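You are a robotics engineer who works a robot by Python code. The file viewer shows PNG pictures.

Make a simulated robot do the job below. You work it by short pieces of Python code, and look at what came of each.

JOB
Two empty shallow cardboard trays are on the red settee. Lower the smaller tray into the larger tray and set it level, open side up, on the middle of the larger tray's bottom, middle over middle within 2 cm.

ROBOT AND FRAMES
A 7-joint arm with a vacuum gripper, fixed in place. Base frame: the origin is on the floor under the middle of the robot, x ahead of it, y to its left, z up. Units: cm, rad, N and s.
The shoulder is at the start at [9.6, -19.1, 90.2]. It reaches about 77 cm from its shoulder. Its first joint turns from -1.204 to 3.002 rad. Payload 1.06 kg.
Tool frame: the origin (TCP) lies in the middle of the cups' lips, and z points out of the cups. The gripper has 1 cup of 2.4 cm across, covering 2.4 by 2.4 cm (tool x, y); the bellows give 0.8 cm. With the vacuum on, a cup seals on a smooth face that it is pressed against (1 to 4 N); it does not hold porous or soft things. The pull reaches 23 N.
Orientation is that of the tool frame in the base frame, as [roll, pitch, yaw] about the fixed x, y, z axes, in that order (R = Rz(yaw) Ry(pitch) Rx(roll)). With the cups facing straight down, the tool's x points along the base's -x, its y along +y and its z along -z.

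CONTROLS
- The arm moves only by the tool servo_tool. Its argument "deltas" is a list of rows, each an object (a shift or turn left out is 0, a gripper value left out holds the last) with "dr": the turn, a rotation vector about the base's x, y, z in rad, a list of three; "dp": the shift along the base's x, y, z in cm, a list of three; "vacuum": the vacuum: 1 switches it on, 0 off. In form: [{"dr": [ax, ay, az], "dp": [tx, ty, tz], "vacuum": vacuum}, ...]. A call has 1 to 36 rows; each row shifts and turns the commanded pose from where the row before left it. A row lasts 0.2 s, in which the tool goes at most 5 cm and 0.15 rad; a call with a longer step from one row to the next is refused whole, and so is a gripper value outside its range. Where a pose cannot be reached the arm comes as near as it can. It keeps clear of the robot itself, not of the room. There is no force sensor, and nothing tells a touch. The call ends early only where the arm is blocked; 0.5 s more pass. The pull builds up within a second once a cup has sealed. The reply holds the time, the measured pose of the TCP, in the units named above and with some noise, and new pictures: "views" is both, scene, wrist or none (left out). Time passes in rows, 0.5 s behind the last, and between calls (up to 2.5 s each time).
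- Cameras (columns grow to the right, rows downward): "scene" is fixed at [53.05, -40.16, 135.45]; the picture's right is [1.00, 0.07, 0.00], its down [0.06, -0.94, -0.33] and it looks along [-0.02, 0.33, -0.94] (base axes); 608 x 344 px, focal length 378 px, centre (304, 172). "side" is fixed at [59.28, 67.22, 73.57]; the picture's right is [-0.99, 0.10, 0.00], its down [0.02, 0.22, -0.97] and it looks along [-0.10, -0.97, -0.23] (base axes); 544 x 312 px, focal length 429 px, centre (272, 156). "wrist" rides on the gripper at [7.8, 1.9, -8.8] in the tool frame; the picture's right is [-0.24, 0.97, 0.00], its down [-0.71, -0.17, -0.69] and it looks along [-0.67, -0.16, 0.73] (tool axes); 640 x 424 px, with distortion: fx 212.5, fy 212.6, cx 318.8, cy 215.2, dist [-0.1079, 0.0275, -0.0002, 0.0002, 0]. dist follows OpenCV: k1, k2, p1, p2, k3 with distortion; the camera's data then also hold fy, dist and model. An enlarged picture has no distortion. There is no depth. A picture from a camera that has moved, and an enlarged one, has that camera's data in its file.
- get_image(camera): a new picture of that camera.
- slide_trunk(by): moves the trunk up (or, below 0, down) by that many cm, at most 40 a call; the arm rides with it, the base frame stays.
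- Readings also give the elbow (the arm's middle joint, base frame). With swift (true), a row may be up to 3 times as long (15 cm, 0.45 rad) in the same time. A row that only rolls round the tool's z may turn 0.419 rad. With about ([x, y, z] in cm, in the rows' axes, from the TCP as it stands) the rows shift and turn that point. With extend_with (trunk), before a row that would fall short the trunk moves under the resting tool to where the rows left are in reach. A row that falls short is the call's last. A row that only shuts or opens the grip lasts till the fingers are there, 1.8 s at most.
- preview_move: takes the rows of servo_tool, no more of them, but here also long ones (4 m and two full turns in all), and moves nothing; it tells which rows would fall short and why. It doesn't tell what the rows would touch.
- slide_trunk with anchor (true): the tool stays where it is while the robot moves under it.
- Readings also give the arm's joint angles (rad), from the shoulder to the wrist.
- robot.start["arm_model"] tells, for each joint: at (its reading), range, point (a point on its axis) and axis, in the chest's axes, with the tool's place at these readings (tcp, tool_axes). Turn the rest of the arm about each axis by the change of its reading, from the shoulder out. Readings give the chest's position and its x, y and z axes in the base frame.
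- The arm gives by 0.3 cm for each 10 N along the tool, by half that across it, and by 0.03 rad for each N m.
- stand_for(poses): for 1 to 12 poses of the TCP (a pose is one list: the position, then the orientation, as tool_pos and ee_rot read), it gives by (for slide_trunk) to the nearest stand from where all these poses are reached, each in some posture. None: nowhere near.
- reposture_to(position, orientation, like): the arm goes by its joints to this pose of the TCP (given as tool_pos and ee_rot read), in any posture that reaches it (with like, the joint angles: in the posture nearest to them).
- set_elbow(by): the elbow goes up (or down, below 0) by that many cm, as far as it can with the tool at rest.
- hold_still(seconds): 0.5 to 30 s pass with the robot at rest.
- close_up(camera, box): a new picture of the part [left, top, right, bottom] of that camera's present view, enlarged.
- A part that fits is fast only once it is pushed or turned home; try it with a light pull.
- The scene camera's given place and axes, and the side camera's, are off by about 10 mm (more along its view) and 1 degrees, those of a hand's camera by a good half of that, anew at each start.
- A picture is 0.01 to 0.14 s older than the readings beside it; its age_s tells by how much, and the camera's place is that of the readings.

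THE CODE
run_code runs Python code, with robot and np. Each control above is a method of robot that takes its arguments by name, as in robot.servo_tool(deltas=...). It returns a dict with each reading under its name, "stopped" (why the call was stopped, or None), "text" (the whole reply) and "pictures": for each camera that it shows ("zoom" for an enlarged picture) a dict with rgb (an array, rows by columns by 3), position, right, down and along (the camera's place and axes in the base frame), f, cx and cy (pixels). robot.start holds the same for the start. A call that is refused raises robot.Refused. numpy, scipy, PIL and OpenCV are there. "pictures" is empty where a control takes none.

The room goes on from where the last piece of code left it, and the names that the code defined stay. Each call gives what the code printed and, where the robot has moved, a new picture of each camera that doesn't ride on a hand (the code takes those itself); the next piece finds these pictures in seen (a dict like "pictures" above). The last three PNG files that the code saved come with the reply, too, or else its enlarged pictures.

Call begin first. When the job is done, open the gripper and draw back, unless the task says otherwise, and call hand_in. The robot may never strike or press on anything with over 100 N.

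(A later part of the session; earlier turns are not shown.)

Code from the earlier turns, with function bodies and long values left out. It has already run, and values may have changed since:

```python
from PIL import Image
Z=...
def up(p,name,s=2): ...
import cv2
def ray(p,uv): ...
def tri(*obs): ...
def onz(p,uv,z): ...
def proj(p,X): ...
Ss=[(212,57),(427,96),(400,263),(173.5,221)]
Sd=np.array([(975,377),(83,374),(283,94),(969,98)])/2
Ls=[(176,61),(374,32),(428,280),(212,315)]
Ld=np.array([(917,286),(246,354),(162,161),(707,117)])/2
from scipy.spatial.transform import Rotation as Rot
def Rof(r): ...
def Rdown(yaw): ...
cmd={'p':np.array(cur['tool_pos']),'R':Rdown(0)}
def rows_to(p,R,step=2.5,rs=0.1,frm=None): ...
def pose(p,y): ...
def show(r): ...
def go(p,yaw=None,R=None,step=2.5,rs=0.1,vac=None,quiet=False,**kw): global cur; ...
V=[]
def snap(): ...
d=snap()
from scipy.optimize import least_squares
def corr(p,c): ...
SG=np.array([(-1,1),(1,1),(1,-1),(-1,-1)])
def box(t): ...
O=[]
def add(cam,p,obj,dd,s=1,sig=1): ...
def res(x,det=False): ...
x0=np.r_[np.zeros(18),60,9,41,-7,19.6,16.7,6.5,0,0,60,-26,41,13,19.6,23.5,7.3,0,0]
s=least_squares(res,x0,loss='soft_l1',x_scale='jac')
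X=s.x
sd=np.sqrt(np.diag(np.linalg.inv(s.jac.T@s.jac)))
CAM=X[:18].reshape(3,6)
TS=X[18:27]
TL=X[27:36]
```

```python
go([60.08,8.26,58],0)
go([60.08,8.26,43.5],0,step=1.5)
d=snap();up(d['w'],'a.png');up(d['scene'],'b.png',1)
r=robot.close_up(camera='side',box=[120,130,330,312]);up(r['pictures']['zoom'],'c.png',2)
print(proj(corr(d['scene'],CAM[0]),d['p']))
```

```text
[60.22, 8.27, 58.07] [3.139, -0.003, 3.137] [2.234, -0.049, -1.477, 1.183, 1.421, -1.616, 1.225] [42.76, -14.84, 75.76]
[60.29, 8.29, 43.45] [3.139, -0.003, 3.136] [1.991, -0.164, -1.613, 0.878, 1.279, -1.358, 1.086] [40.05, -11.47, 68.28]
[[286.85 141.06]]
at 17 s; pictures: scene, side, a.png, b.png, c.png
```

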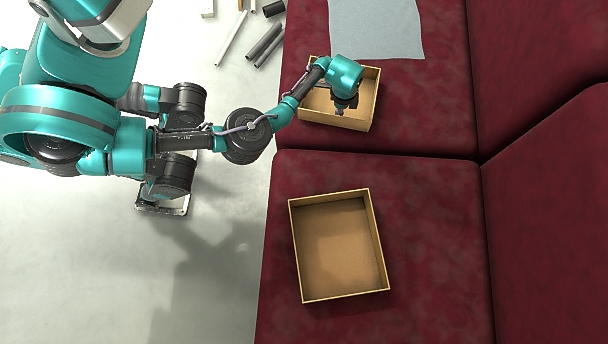

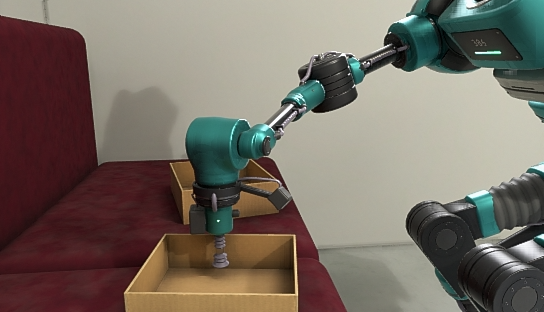

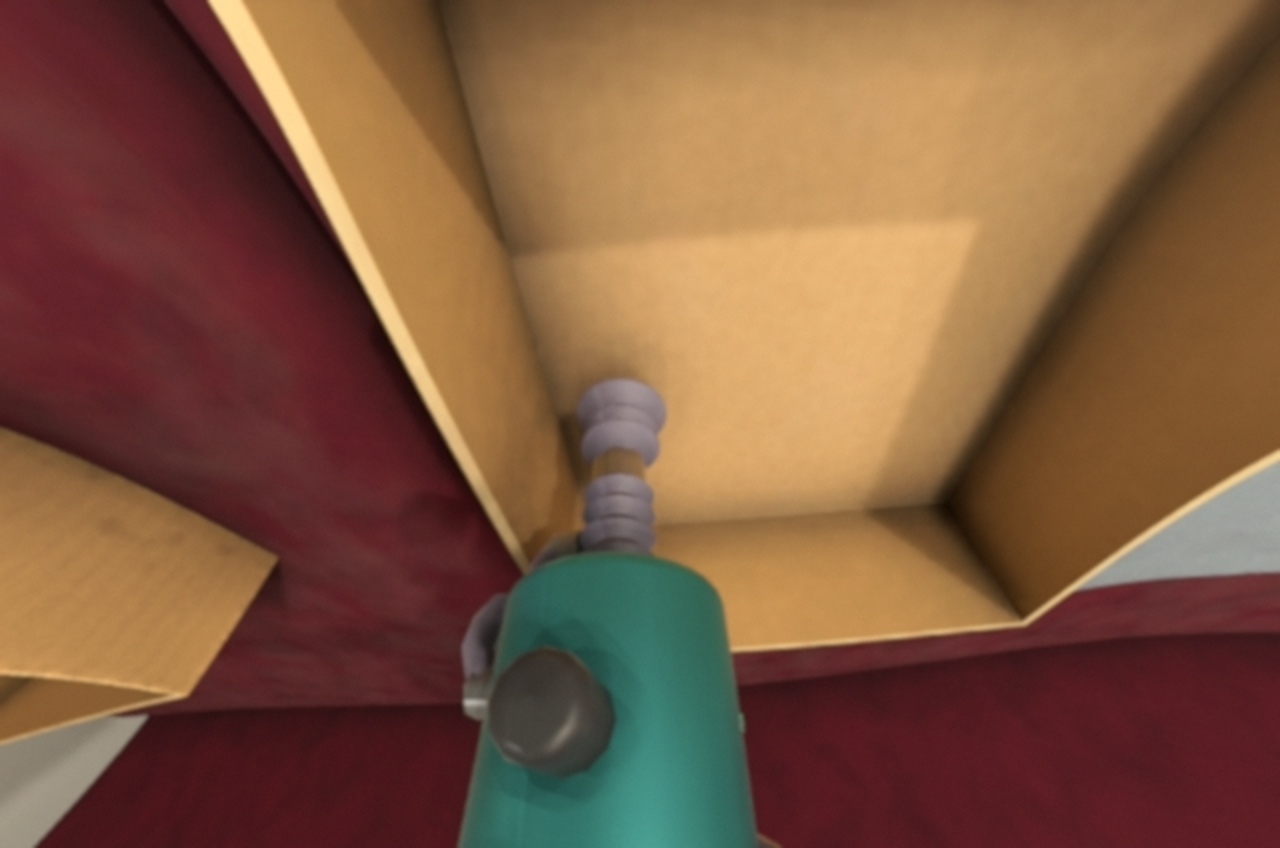

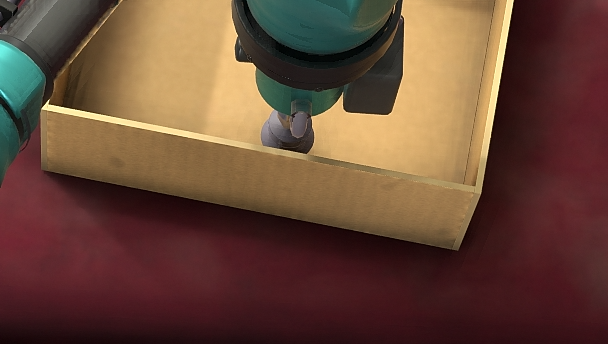

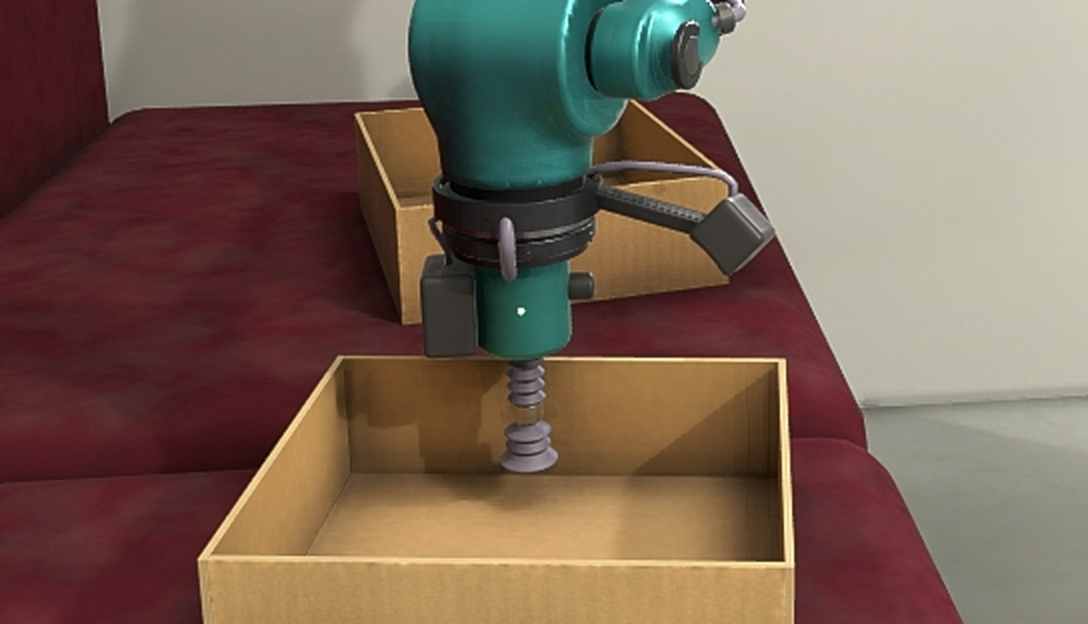

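```python
go([60.08,8.26,58],0,step=1.5)
go([57,8.26,62],0)
d=snap();up(d['w'],'a.png')
a=robot.close_up(camera='scene',box=[270,35,410,150])['pictures']['zoom'];up(a,'b.png',2)
b=robot.close_up(camera='side',box=[110,205,320,312])['pictures']['zoom'];up(b,'c.png',2)
```

```text
[60.22, 8.43, 58.09] [3.139, -0.001, 3.136] [2.231, -0.051, -1.478, 1.176, 1.419, -1.611, 1.223] [42.41, -14.8, 75.79]
[57.16, 8.32, 62.07] [3.139, -0.001, 3.136] [2.271, 0.019, -1.417, 1.393, 1.459, -1.702, 1.365] [42.89, -16.8, 77.45]
at 20 s; pictures: scene, side, a.png, b.png, c.png
```

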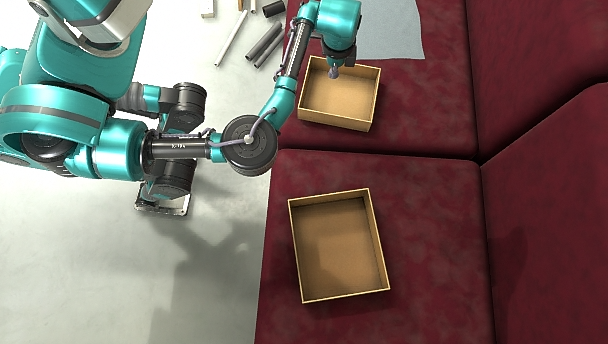

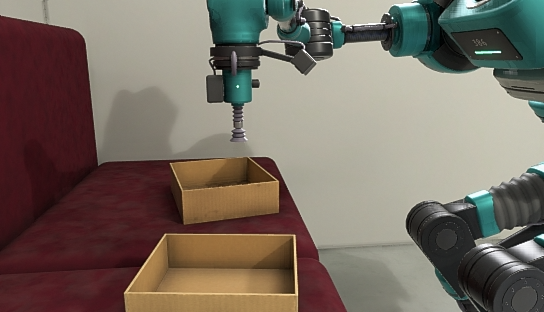

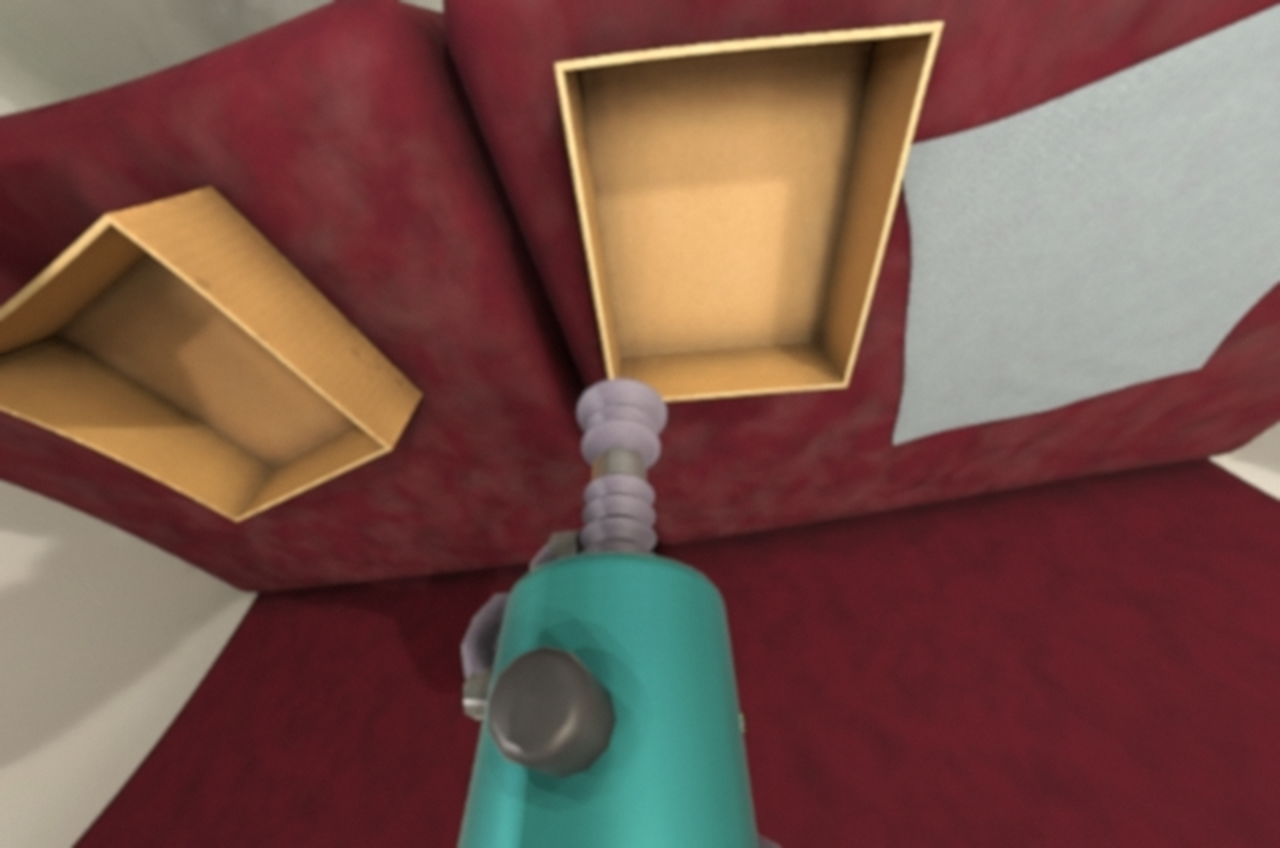

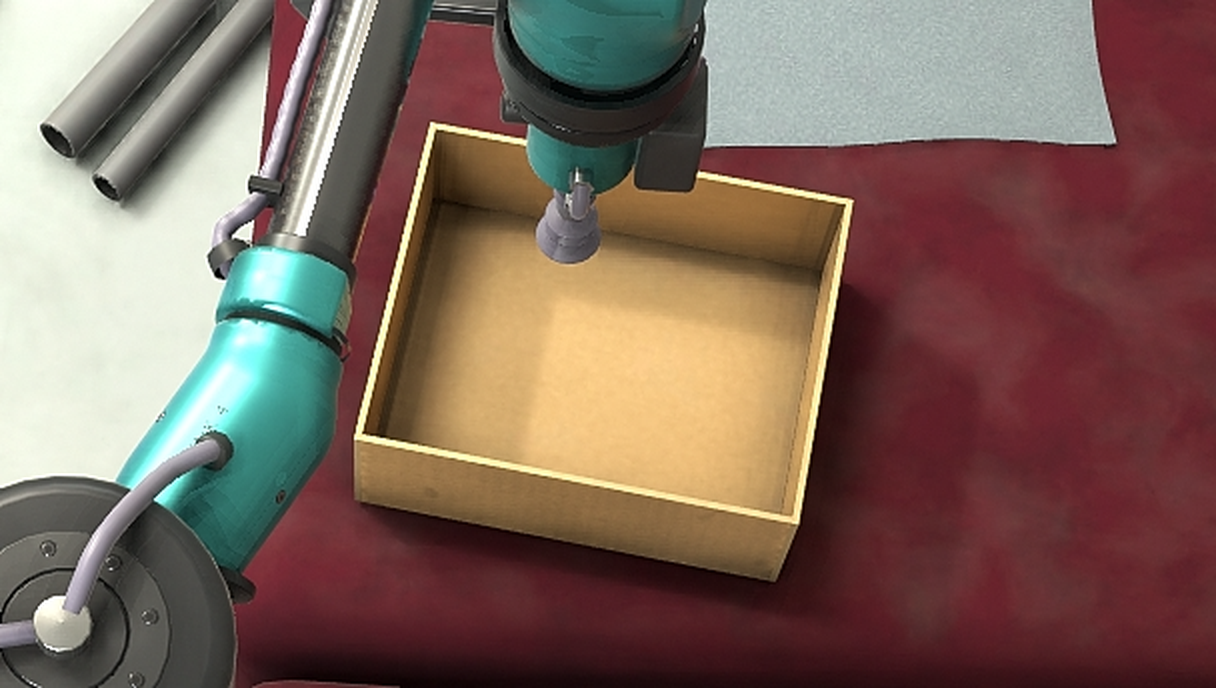

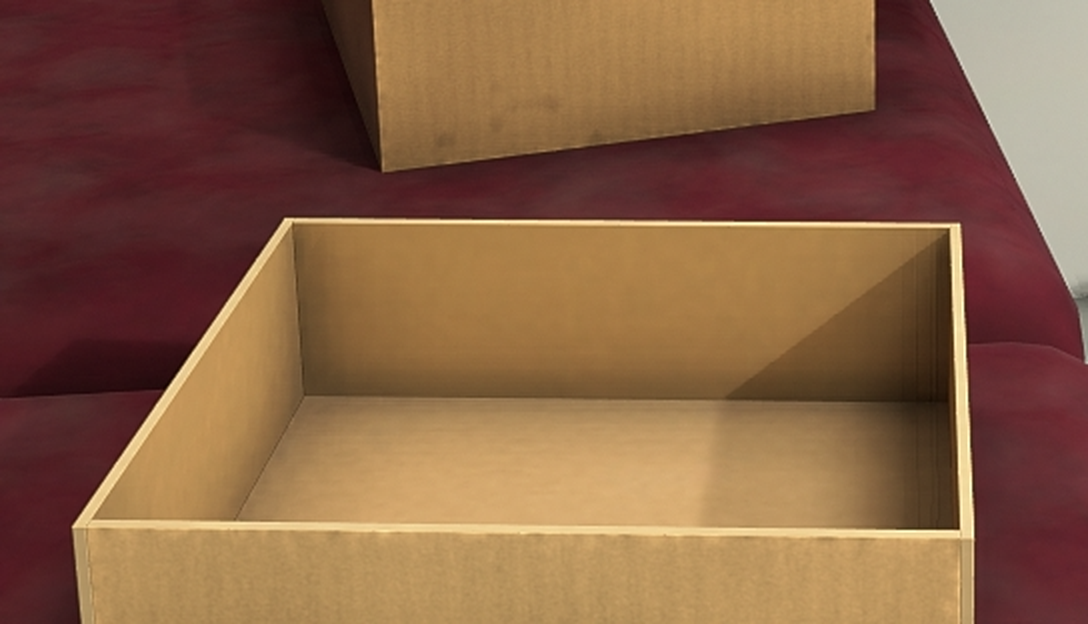

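```python
def fitbox(t0,obs,free=(0,1,3)):
    free=list(free)
    def f(x):
        t=t0.copy();t[free]=x;B=box(t)
        return np.concatenate([(proj(corr(p,CAM[c]),B[i])[0]-np.array(uv)/s) for c,p,dd,s in obs for i,uv in dd.items()])
    s=least_squares(f,t0[free],loss='soft_l1');t=t0.copy();t[free]=s.x
    print('rms',np.sqrt(np.mean(f(s.x)**2)).round(2),'max',np.abs(f(s.x)).max().round(2));return t
TS2=fitbox(TS,[(0,a,{0:(431,123),1:(853,200),2:(799,523),3:(355,440),6:(776,581),7:(356,500)},2),(1,b,{0:(974,538),1:(73,527),2:(286,218),3:(960,224)},2),(2,d['w'],{0:(943,21),1:(848,387),3:(555,63)},2)],free=(0,1,2,3))
print(TS2)
TL2=fitbox(TL,[(1,b,{4:(875,109),5:(383,172)},2),(2,d['w'],{0:(109,216),1:(390,451),2:(237,521),4:(211,186),5:(422,396)},2)]);print(TL2)
for p in ([TS2[0],TS2[1],40.8],[TS2[0]-1,TS2[1]-1,40.8],[TS2[0],TS2[1],52]):
    print(p,robot.stand_for(poses=[pose(p,0)])['by'],robot.preview_move(deltas=rows_to([p[0],p[1],58],Rdown(0),100,3)+[{'dp':[0,0,p[2]-58]}])['text'])
```

```text
rms 0.53 max 1.37
[60.03 14.24 41.01 -8.03 20.   16.97  6.03  0.22 -0.04]
rms 0.52 max 1.37
[ 60.73 -27.86  41.    12.36  20.03  23.92   7.02   0.1   -0.07]
[np.float64(60.02744389834277), np.float64(14.243910608094897), 40.8] None would fall short: row 2 (row 2: joint 2 at its end (1 is at the shoulder); short by 8.0 cm and 0.0 rad; the last pose is in reach with the trunk moved by -5.0 cm; with extend_with the robot looks for a place from which the rows are in reach)
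[np.float64(59.02744389834277), np.float64(13.243910608094897), 40.8] None would fall short: row 2 (row 2: joint 2 at its end (1 is at the shoulder); short by 1.9 cm and 0.0 rad; the last pose is in reach with the trunk moved by -5.0 cm; with extend_with the robot looks for a place from which the rows are in reach)
[np.float64(60.02744389834277), np.float64(14.243910608094897), 52] None every row is in reach
at 20 s; pictures: scene, side
```

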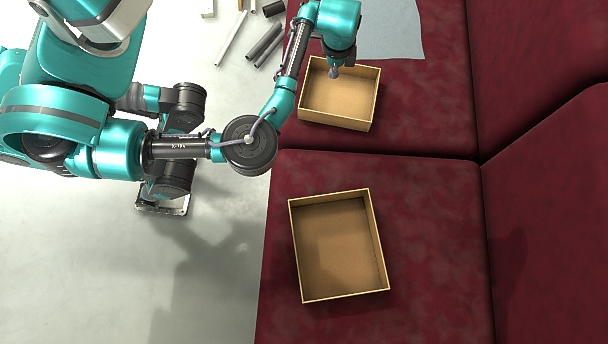

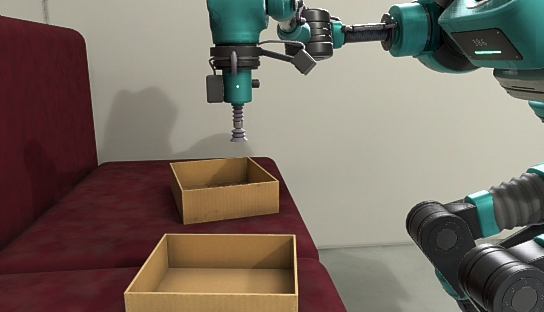

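```python
cur=robot.slide_trunk(by=-6,anchor=True);show(cur)
def pv(way):
    f=dict(cmd);rows=[]
    for p,y in way:
        rows+=rows_to(p,Rdown(y),100,3,f);f={'p':np.array(p,float),'R':Rdown(y)}
    print(robot.preview_move(deltas=rows)['text'])
pv([([60,14.24,56],0),([60,14.24,40.6],0),([60,14.24,54],0),([60.7,-27.8,54],-69.6),([60.7,-27.8,41],-69.6)])
```

```text
t: 21.6
tool_pos: [57.24, 8.38, 62.0]
ee_rot: [3.139, -0.001, 3.136]
joint angles: [2.409, 0.03, -1.351, 1.454, 1.557, -1.787, 1.428]
elbow: [44.48, -17.63, 74.31]
trunk travel left (down, up): [-3.2, 46.0]
chest position: [12.97, 0.01, 74.79]
chest axes: [[0.6761, 0.0, -0.7368], [0.0, 1.0, 0.0], [0.7368, 0.0, 0.6761]] 
stopped: None
every row is in reach
at 22 s; pictures: scene, side
```

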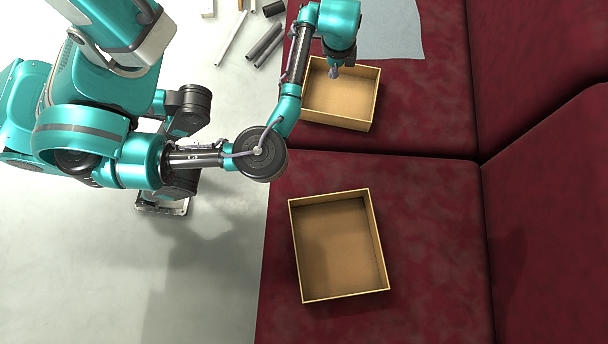

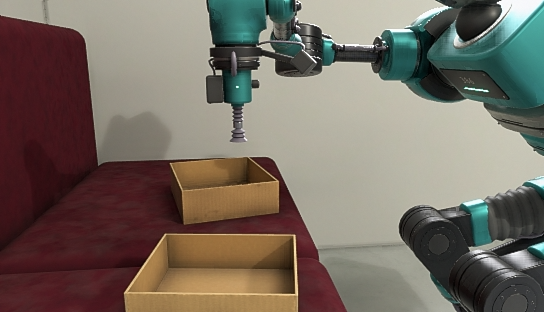

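```python
def sync(): cmd['p']=np.array(cur['tool_pos']);cmd['R']=Rof(cur)
def overlay(p,c,boxes,name,s=2):
    im=cv2.resize(p['rgb'],None,fx=s,fy=s,interpolation=cv2.INTER_CUBIC);q=corr(p,CAM[c])
    for B,col in boxes:
        for i in range(4):
            P=np.linspace(B[i],B[(i+1)%4],12)
            ok=((P-q['position'])@q['along']>0.45*np.linalg.norm(P-q['position'],axis=1))
            for u in proj(q,P[ok])*s if ok.any() else []: cv2.circle(im,(int(round(u[0])),int(round(u[1]))),2,col,-1)
    Image.fromarray(im).save(name)
sync();go([60.03,14.24,56],0);sync();go([60.03,14.24,49],0,step=1.5)
w=robot.get_image(camera='wrist')['pictures']['wrist']
overlay(w,2,[(box(TS2),(0,0,255)),(box(TL),(0,255,0))],'a.png')
```

```text
[60.03, 14.28, 56.0] [-3.139, 0.0, -3.139] [2.339, -0.239, -1.438, 1.018, 1.443, -1.667, 1.243] [42.93, -9.34, 71.91]
[60.21, 14.28, 48.87] [-3.141, 0.002, -3.139] [2.208, -0.244, -1.504, 0.988, 1.353, -1.562, 1.223] [42.25, -9.25, 68.1]
at 24 s; pictures: scene, side, a.png
```

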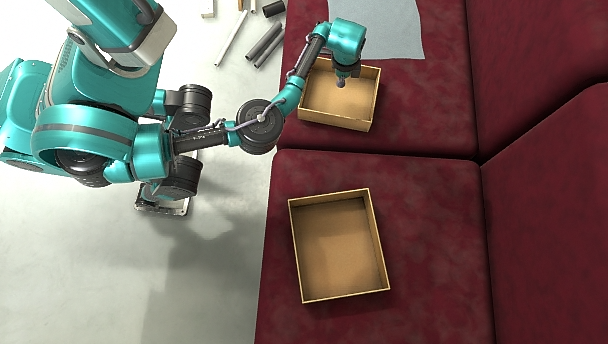

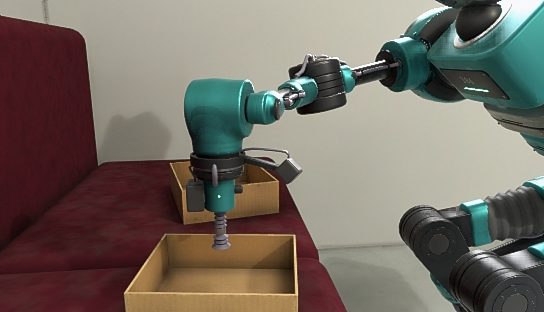

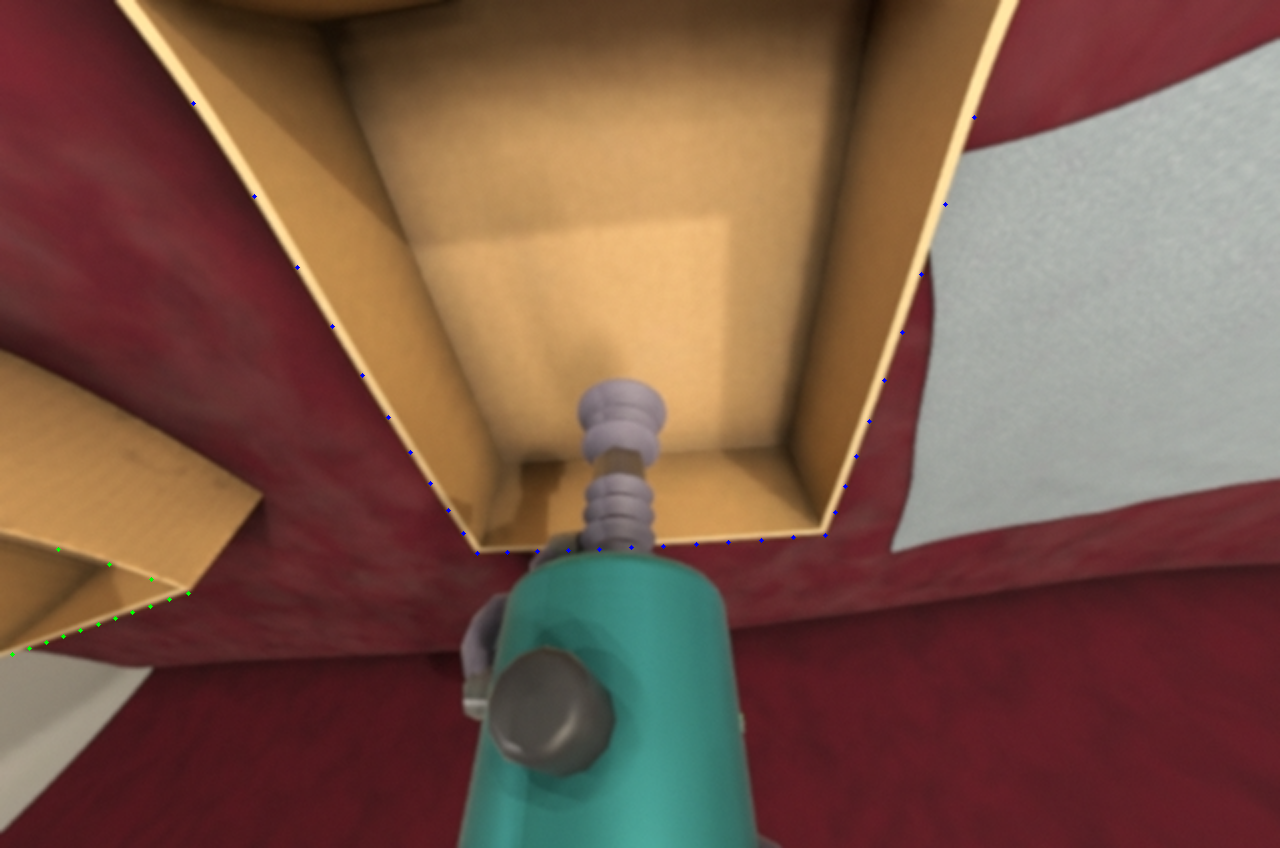

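```python
sync();go([60.03,14.24,42.5],0,step=1.2)
z1=robot.close_up(camera='side',box=[175,245,266,297])['pictures']['zoom'];up(z1,'a.png',1)
sync();go([60.03,14.24,40.9],0,step=0.3,vac=1)
cur=robot.hold_still(seconds=1.2);show(cur)
z2=robot.close_up(camera='side',box=[175,245,266,297])['pictures']['zoom'];up(z2,'b.png',1)
w=robot.get_image(camera='wrist')['pictures']['wrist']
overlay(w,2,[(box(TS2),(0,0,255)),(box(TL),(0,255,0))],'c.png')
```

```text
[59.9, 14.14, 42.61] [-3.141, 0.0, -3.139] [2.112, -0.283, -1.59, 0.876, 1.316, -1.443, 1.176] [41.5, -7.78, 65.23]
[59.97, 14.28, 41.36] [-3.141, 0.003, 3.136] [2.086, -0.312, -1.6, 0.81, 1.304, -1.417, 1.152] [40.59, -6.89, 64.48]
t: 28.7
tool_pos: [59.93, 14.17, 41.2]
ee_rot: [-3.141, 0.003, 3.136]
joint angles: [2.084, -0.312, -1.6, 0.808, 1.304, -1.415, 1.152]
elbow: [40.6, -7.06, 64.42]
trunk travel left (down, up): [-3.2, 46.0]
chest position: [12.92, 0.01, 74.63]
chest axes: [[0.6761, 0.0002, -0.7368], [0.0, 1.0, 0.0003], [0.7368, -0.0002, 0.6761]] 
stopped: None
at 29 s; pictures: scene, side, a.png, b.png, c.png
```

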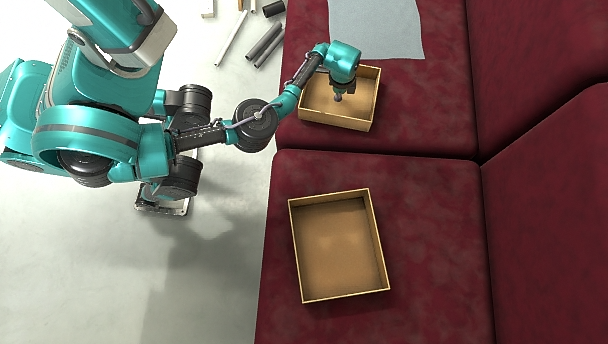

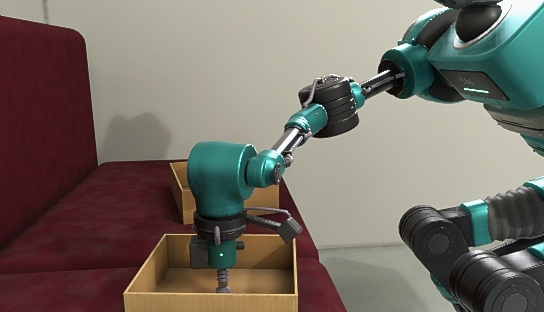

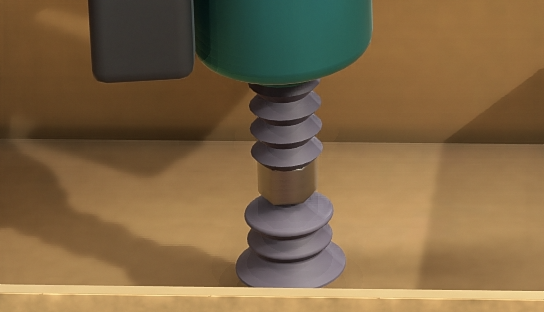

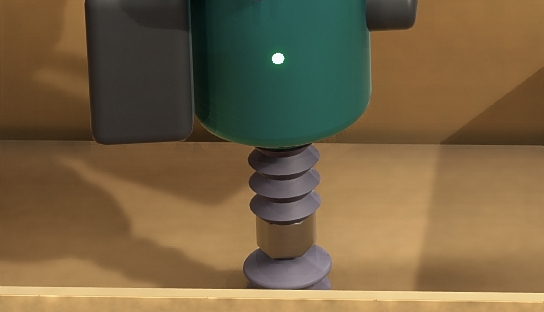

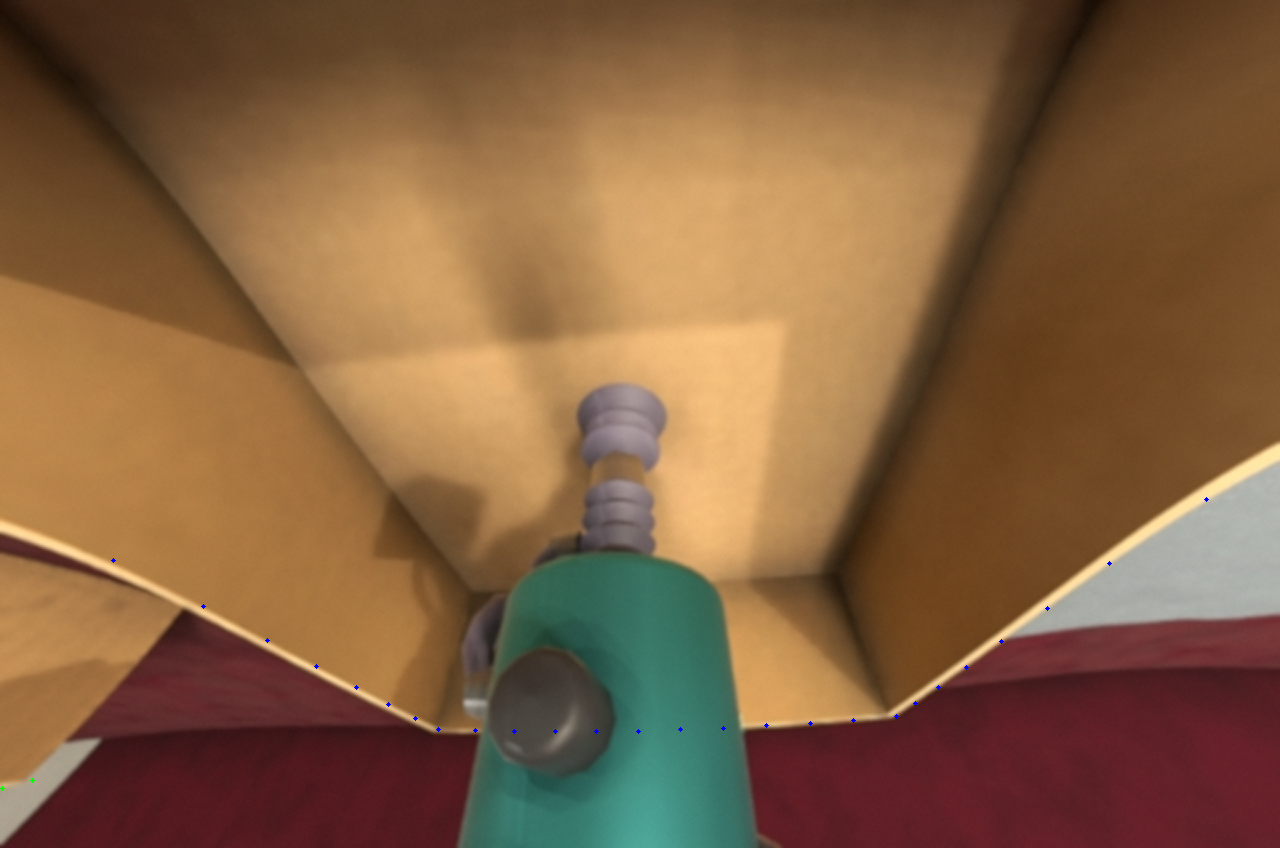

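```python
pick=dict(cur)
sync();go([59.95,14.2,44.2],0,step=0.6)
w=robot.get_image(camera='wrist')['pictures']['wrist'];up(w,'a.png')
```

```text
[59.97, 14.24, 43.9] [-3.139, -0.009, -3.139] [2.126, -0.284, -1.559, 0.881, 1.316, -1.478, 1.173] [41.35, -7.81, 65.75]
at 30 s; pictures: scene, side, a.png
```

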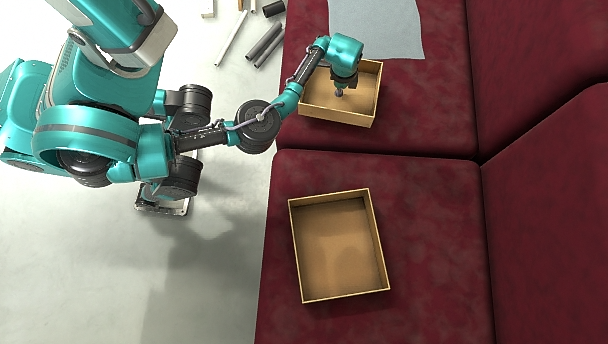

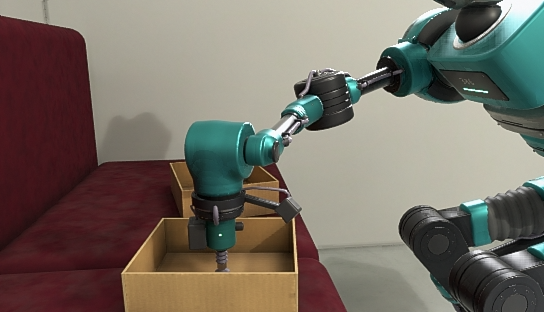

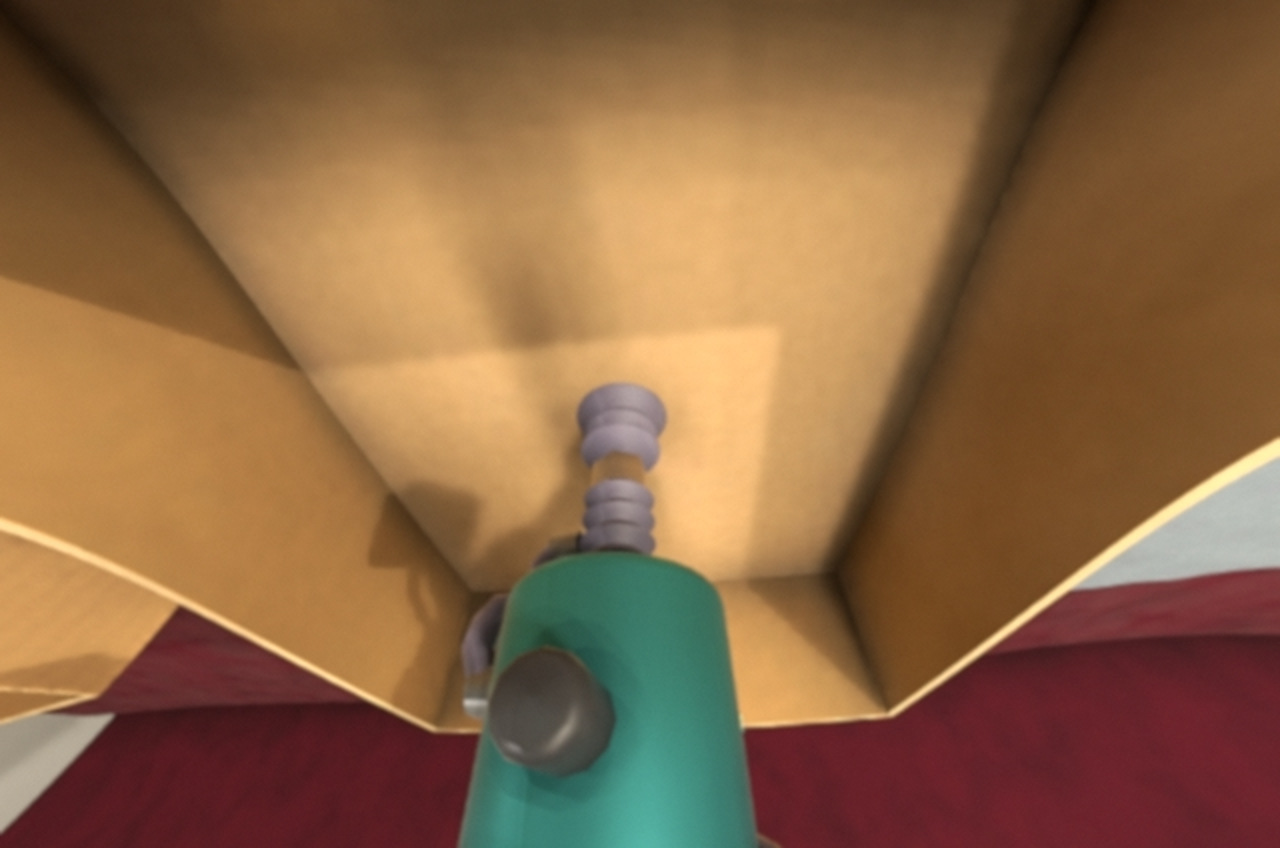

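```python
sync();go([59.95,14.2,53.5],0,step=1.2)
sync();go([60.7,-27.8,53.5],-69.6,step=1.5,rs=0.05)
cur=robot.hold_still(seconds=0.8);show(cur)
a=robot.close_up(camera='scene',box=[260,175,420,315])['pictures']['zoom'];up(a,'a.png',2)
b=robot.close_up(camera='side',box=[140,100,310,230])['pictures']['zoom'];up(b,'b.png',2)
w=robot.get_image(camera='wrist')['pictures']['wrist'];up(w,'c.png')
```

```text
[59.97, 14.13, 53.66] [3.141, 0.002, -3.138] [2.293, -0.227, -1.45, 1.042, 1.405, -1.642, 1.253] [43.01, -9.71, 70.28]
[60.77, -27.72, 53.25] [3.134, 0.001, 1.928] [2.164, 0.902, -1.302, 1.714, 1.433, -1.667, 1.997] [34.71, -40.89, 69.19]
t: 39.2
tool_pos: [60.76, -27.73, 53.23]
ee_rot: [3.134, 0.002, 1.928]
joint angles: [2.164, 0.902, -1.302, 1.714, 1.433, -1.667, 1.997]
elbow: [34.71, -40.89, 69.19]
trunk travel left (down, up): [-3.2, 46.0]
chest position: [13.01, 0.1, 74.8]
chest axes: [[0.6756, 0.0, -0.7373], [0.0, 1.0, 0.0], [0.7373, 0.0, 0.6756]] 
stopped: None
at 39 s; pictures: scene, side, a.png, b.png, c.png
```

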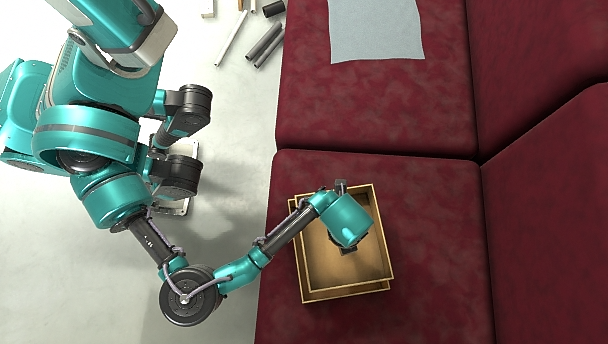

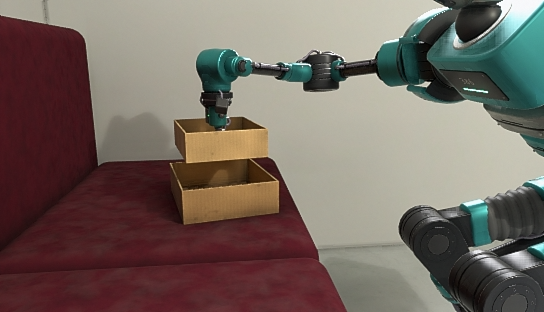

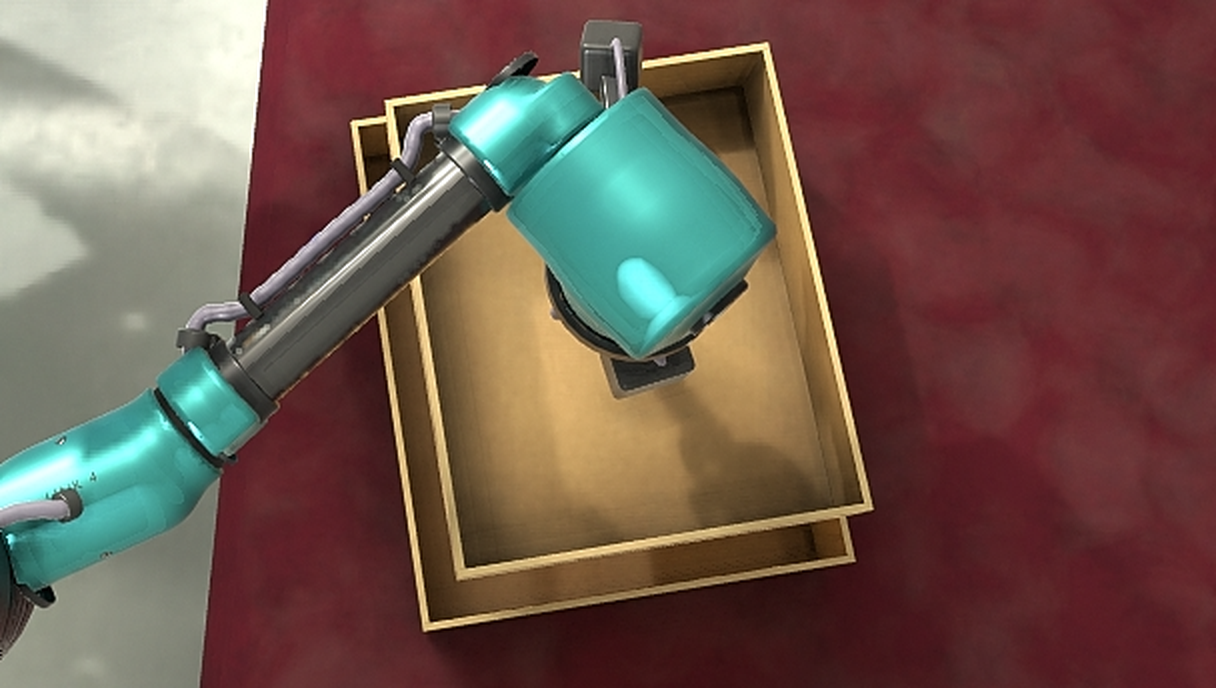

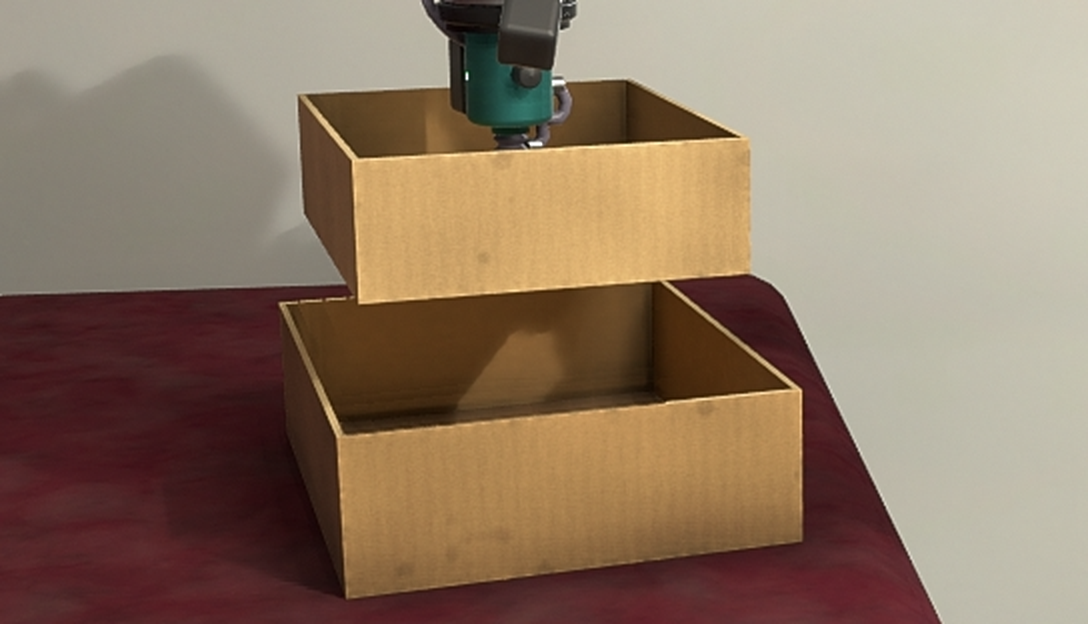

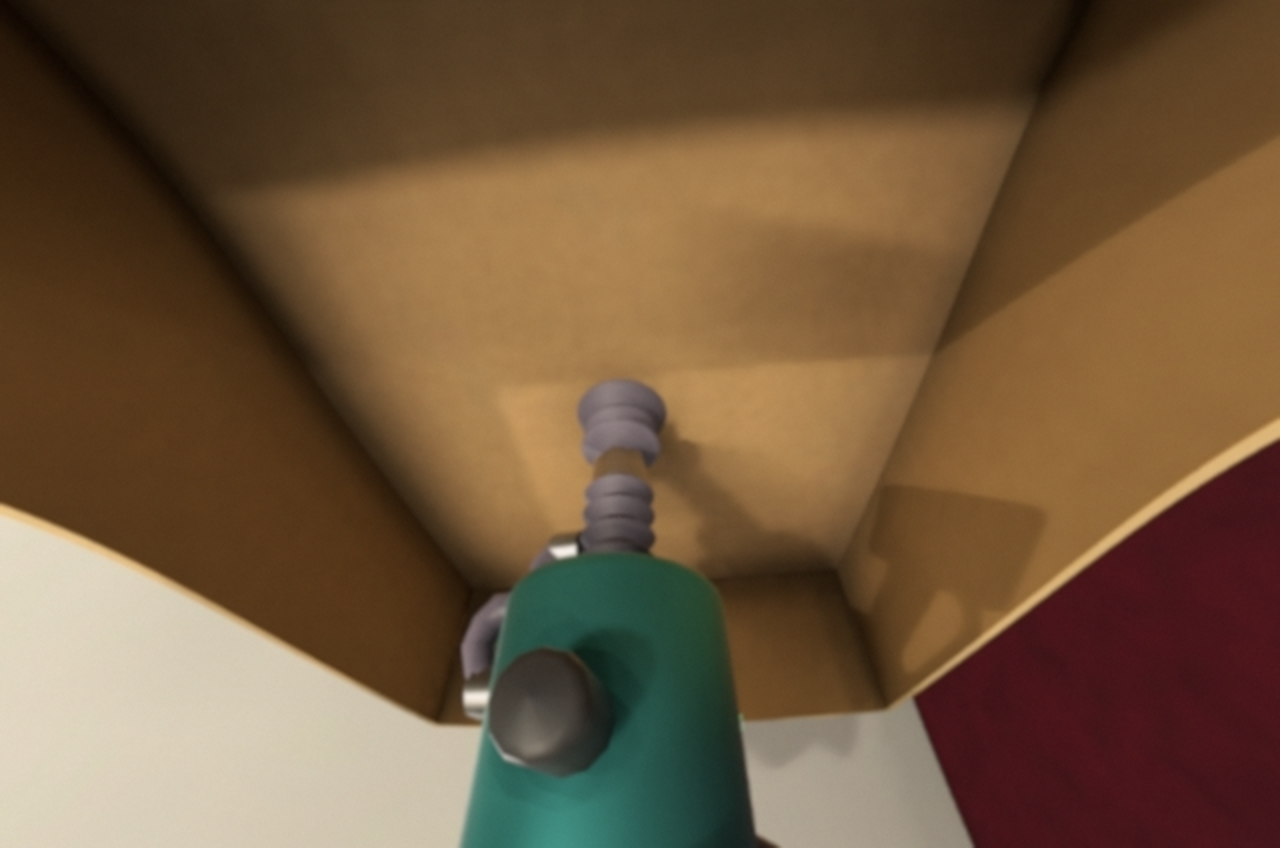

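```python
t0=np.array([60.7,-27.8,53,12.4,17,20,6.03,0,0])
H=fitbox(t0,[(0,a,{0:(384,100),1:(769,42),2:(873,511),3:(457,580)},2),(1,b,{0:(750,138),1:(355,159),2:(298,95),3:(632,80),4:(750,273),5:(359,304),6:(304,212)},2)],free=(0,1,2,3,7,8));print(H)
TL3=fitbox(TL,[(0,a,{0:(350,121),2:(856,562),3:(423,631)},2),(1,b,{0:(802,390),1:(339,435),2:(279,302),4:(802,541),5:(346,598)},2)]);print(TL3)
```

```text
rms 0.48 max 1.13
[ 60.87 -27.96  52.92  12.66  17.    20.     6.03   0.25  -0.6 ]
rms 0.5 max 0.99
[ 60.72 -27.86  41.    12.39  20.03  23.92   7.02   0.1   -0.07]
at 39 s; pictures: none, as the robot has not moved
```

```python
sync();go([60.63,-27.68,49.5],-69.8,step=0.8)
sync();go([60.63,-27.68,44.5],-69.8,step=0.6)
a=robot.close_up(camera='scene',box=[260,175,420,315])['pictures']['zoom'];up(a,'a.png',2)
b=robot.close_up(camera='side',box=[150,130,300,230])['pictures']['zoom'];up(b,'b.png',2)
```

```text
[60.71, -27.63, 49.5] [-3.14, 0.001, 1.919] [2.121, 0.897, -1.358, 1.696, 1.4, -1.587, 2.0] [34.57, -41.2, 67.76]
[60.55, -27.94, 44.45] [-3.138, 0.001, 1.919] [2.023, 0.876, -1.382, 1.648, 1.326, -1.489, 1.981] [34.49, -40.34, 65.98]
at 43 s; pictures: scene, side, a.png, b.png
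```

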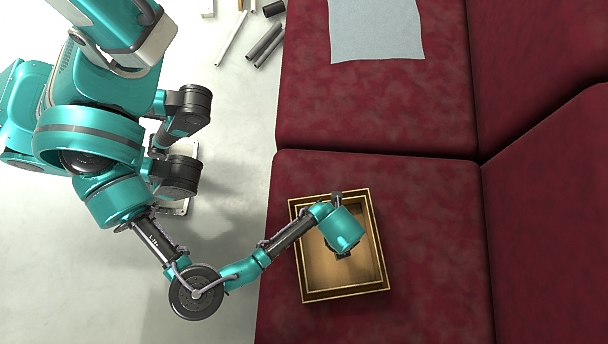

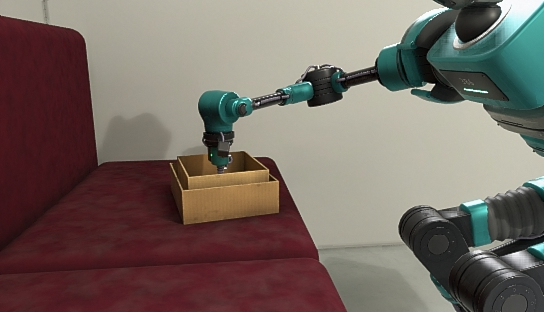

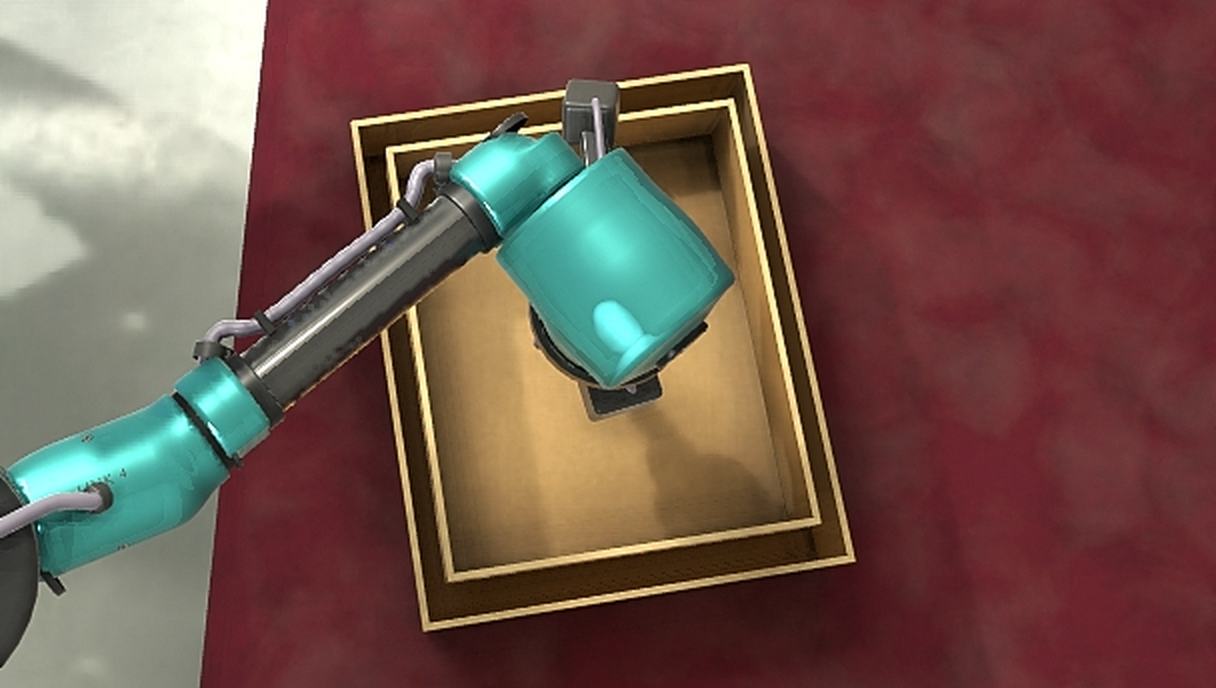

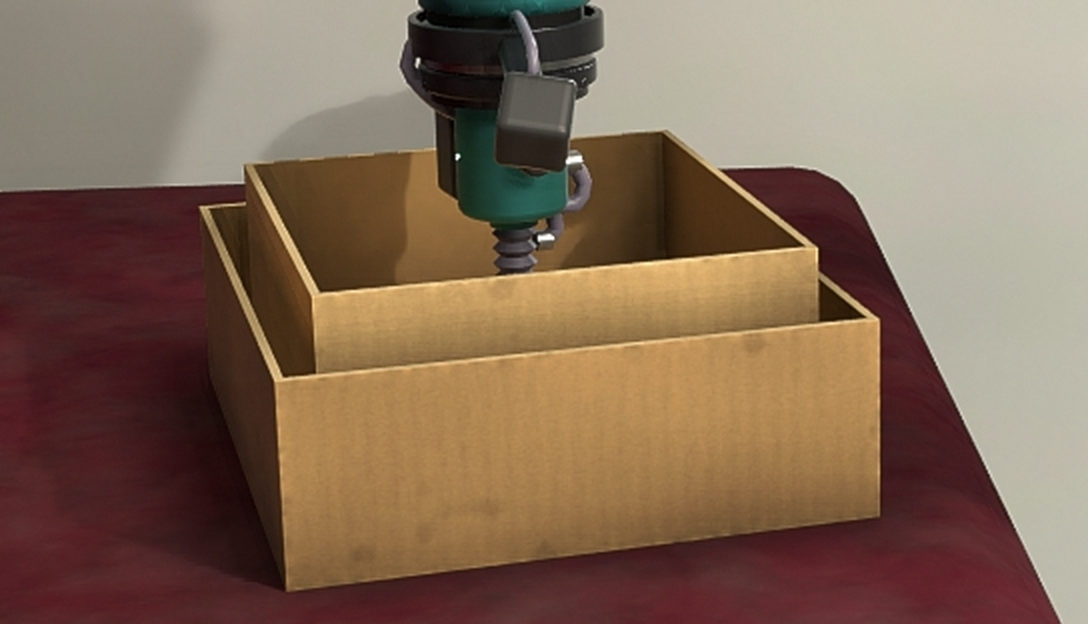

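```python
H=fitbox(H,[(0,a,{0:(386,148),1:(733,98),2:(821,523),3:(447,582)},2),(1,b,{0:(818,247),1:(314,295),2:(245,164),3:(667,130)},2)],free=(0,1,2,3,7,8));print(H)
off=np.array(cur['tool_pos'])-H[:3];print(off)
tgt=np.r_[TL3[:2]+off[:2],42.3]
sync();go(tgt,-69.8,step=0.5)
w1=robot.get_image(camera='wrist')['pictures']['wrist']
tgt[2]=41.4
sync();go(tgt,-69.8,step=0.25)
cur=robot.hold_still(seconds=0.6);print(cur['tool_pos'])
w2=robot.get_image(camera='wrist')['pictures']['wrist']
Image.fromarray(cv2.resize(np.hstack([w1['rgb'][170:300,260:360],w2['rgb'][170:300,260:360]]),None,fx=5,fy=5,interpolation=cv2.INTER_CUBIC)).save('c.png')
a=robot.close_up(camera='scene',box=[260,175,420,315])['pictures']['zoom'];up(a,'a.png',2)
b=robot.close_up(camera='side',box=[150,130,300,230])['pictures']['zoom'];up(b,'b.png',2)
```

```text
rms 0.3 max 0.66
[ 60.63 -27.96  44.05  12.28  17.    20.     6.03   0.18   0.14]
[-0.08  0.02  0.4 ]
[60.74, -27.74, 42.39] [3.14, 0.001, 1.928] [1.986, 0.859, -1.391, 1.616, 1.293, -1.443, 1.967] [34.7, -40.02, 65.07]
[60.68, -27.74, 41.78] [3.138, 0.001, 1.928] [1.972, 0.855, -1.393, 1.607, 1.285, -1.431, 1.962] [34.56, -40.09, 64.52]
[60.68, -27.78, 41.71]
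at 46 s; pictures: scene, side, c.png, a.png, b.png
```

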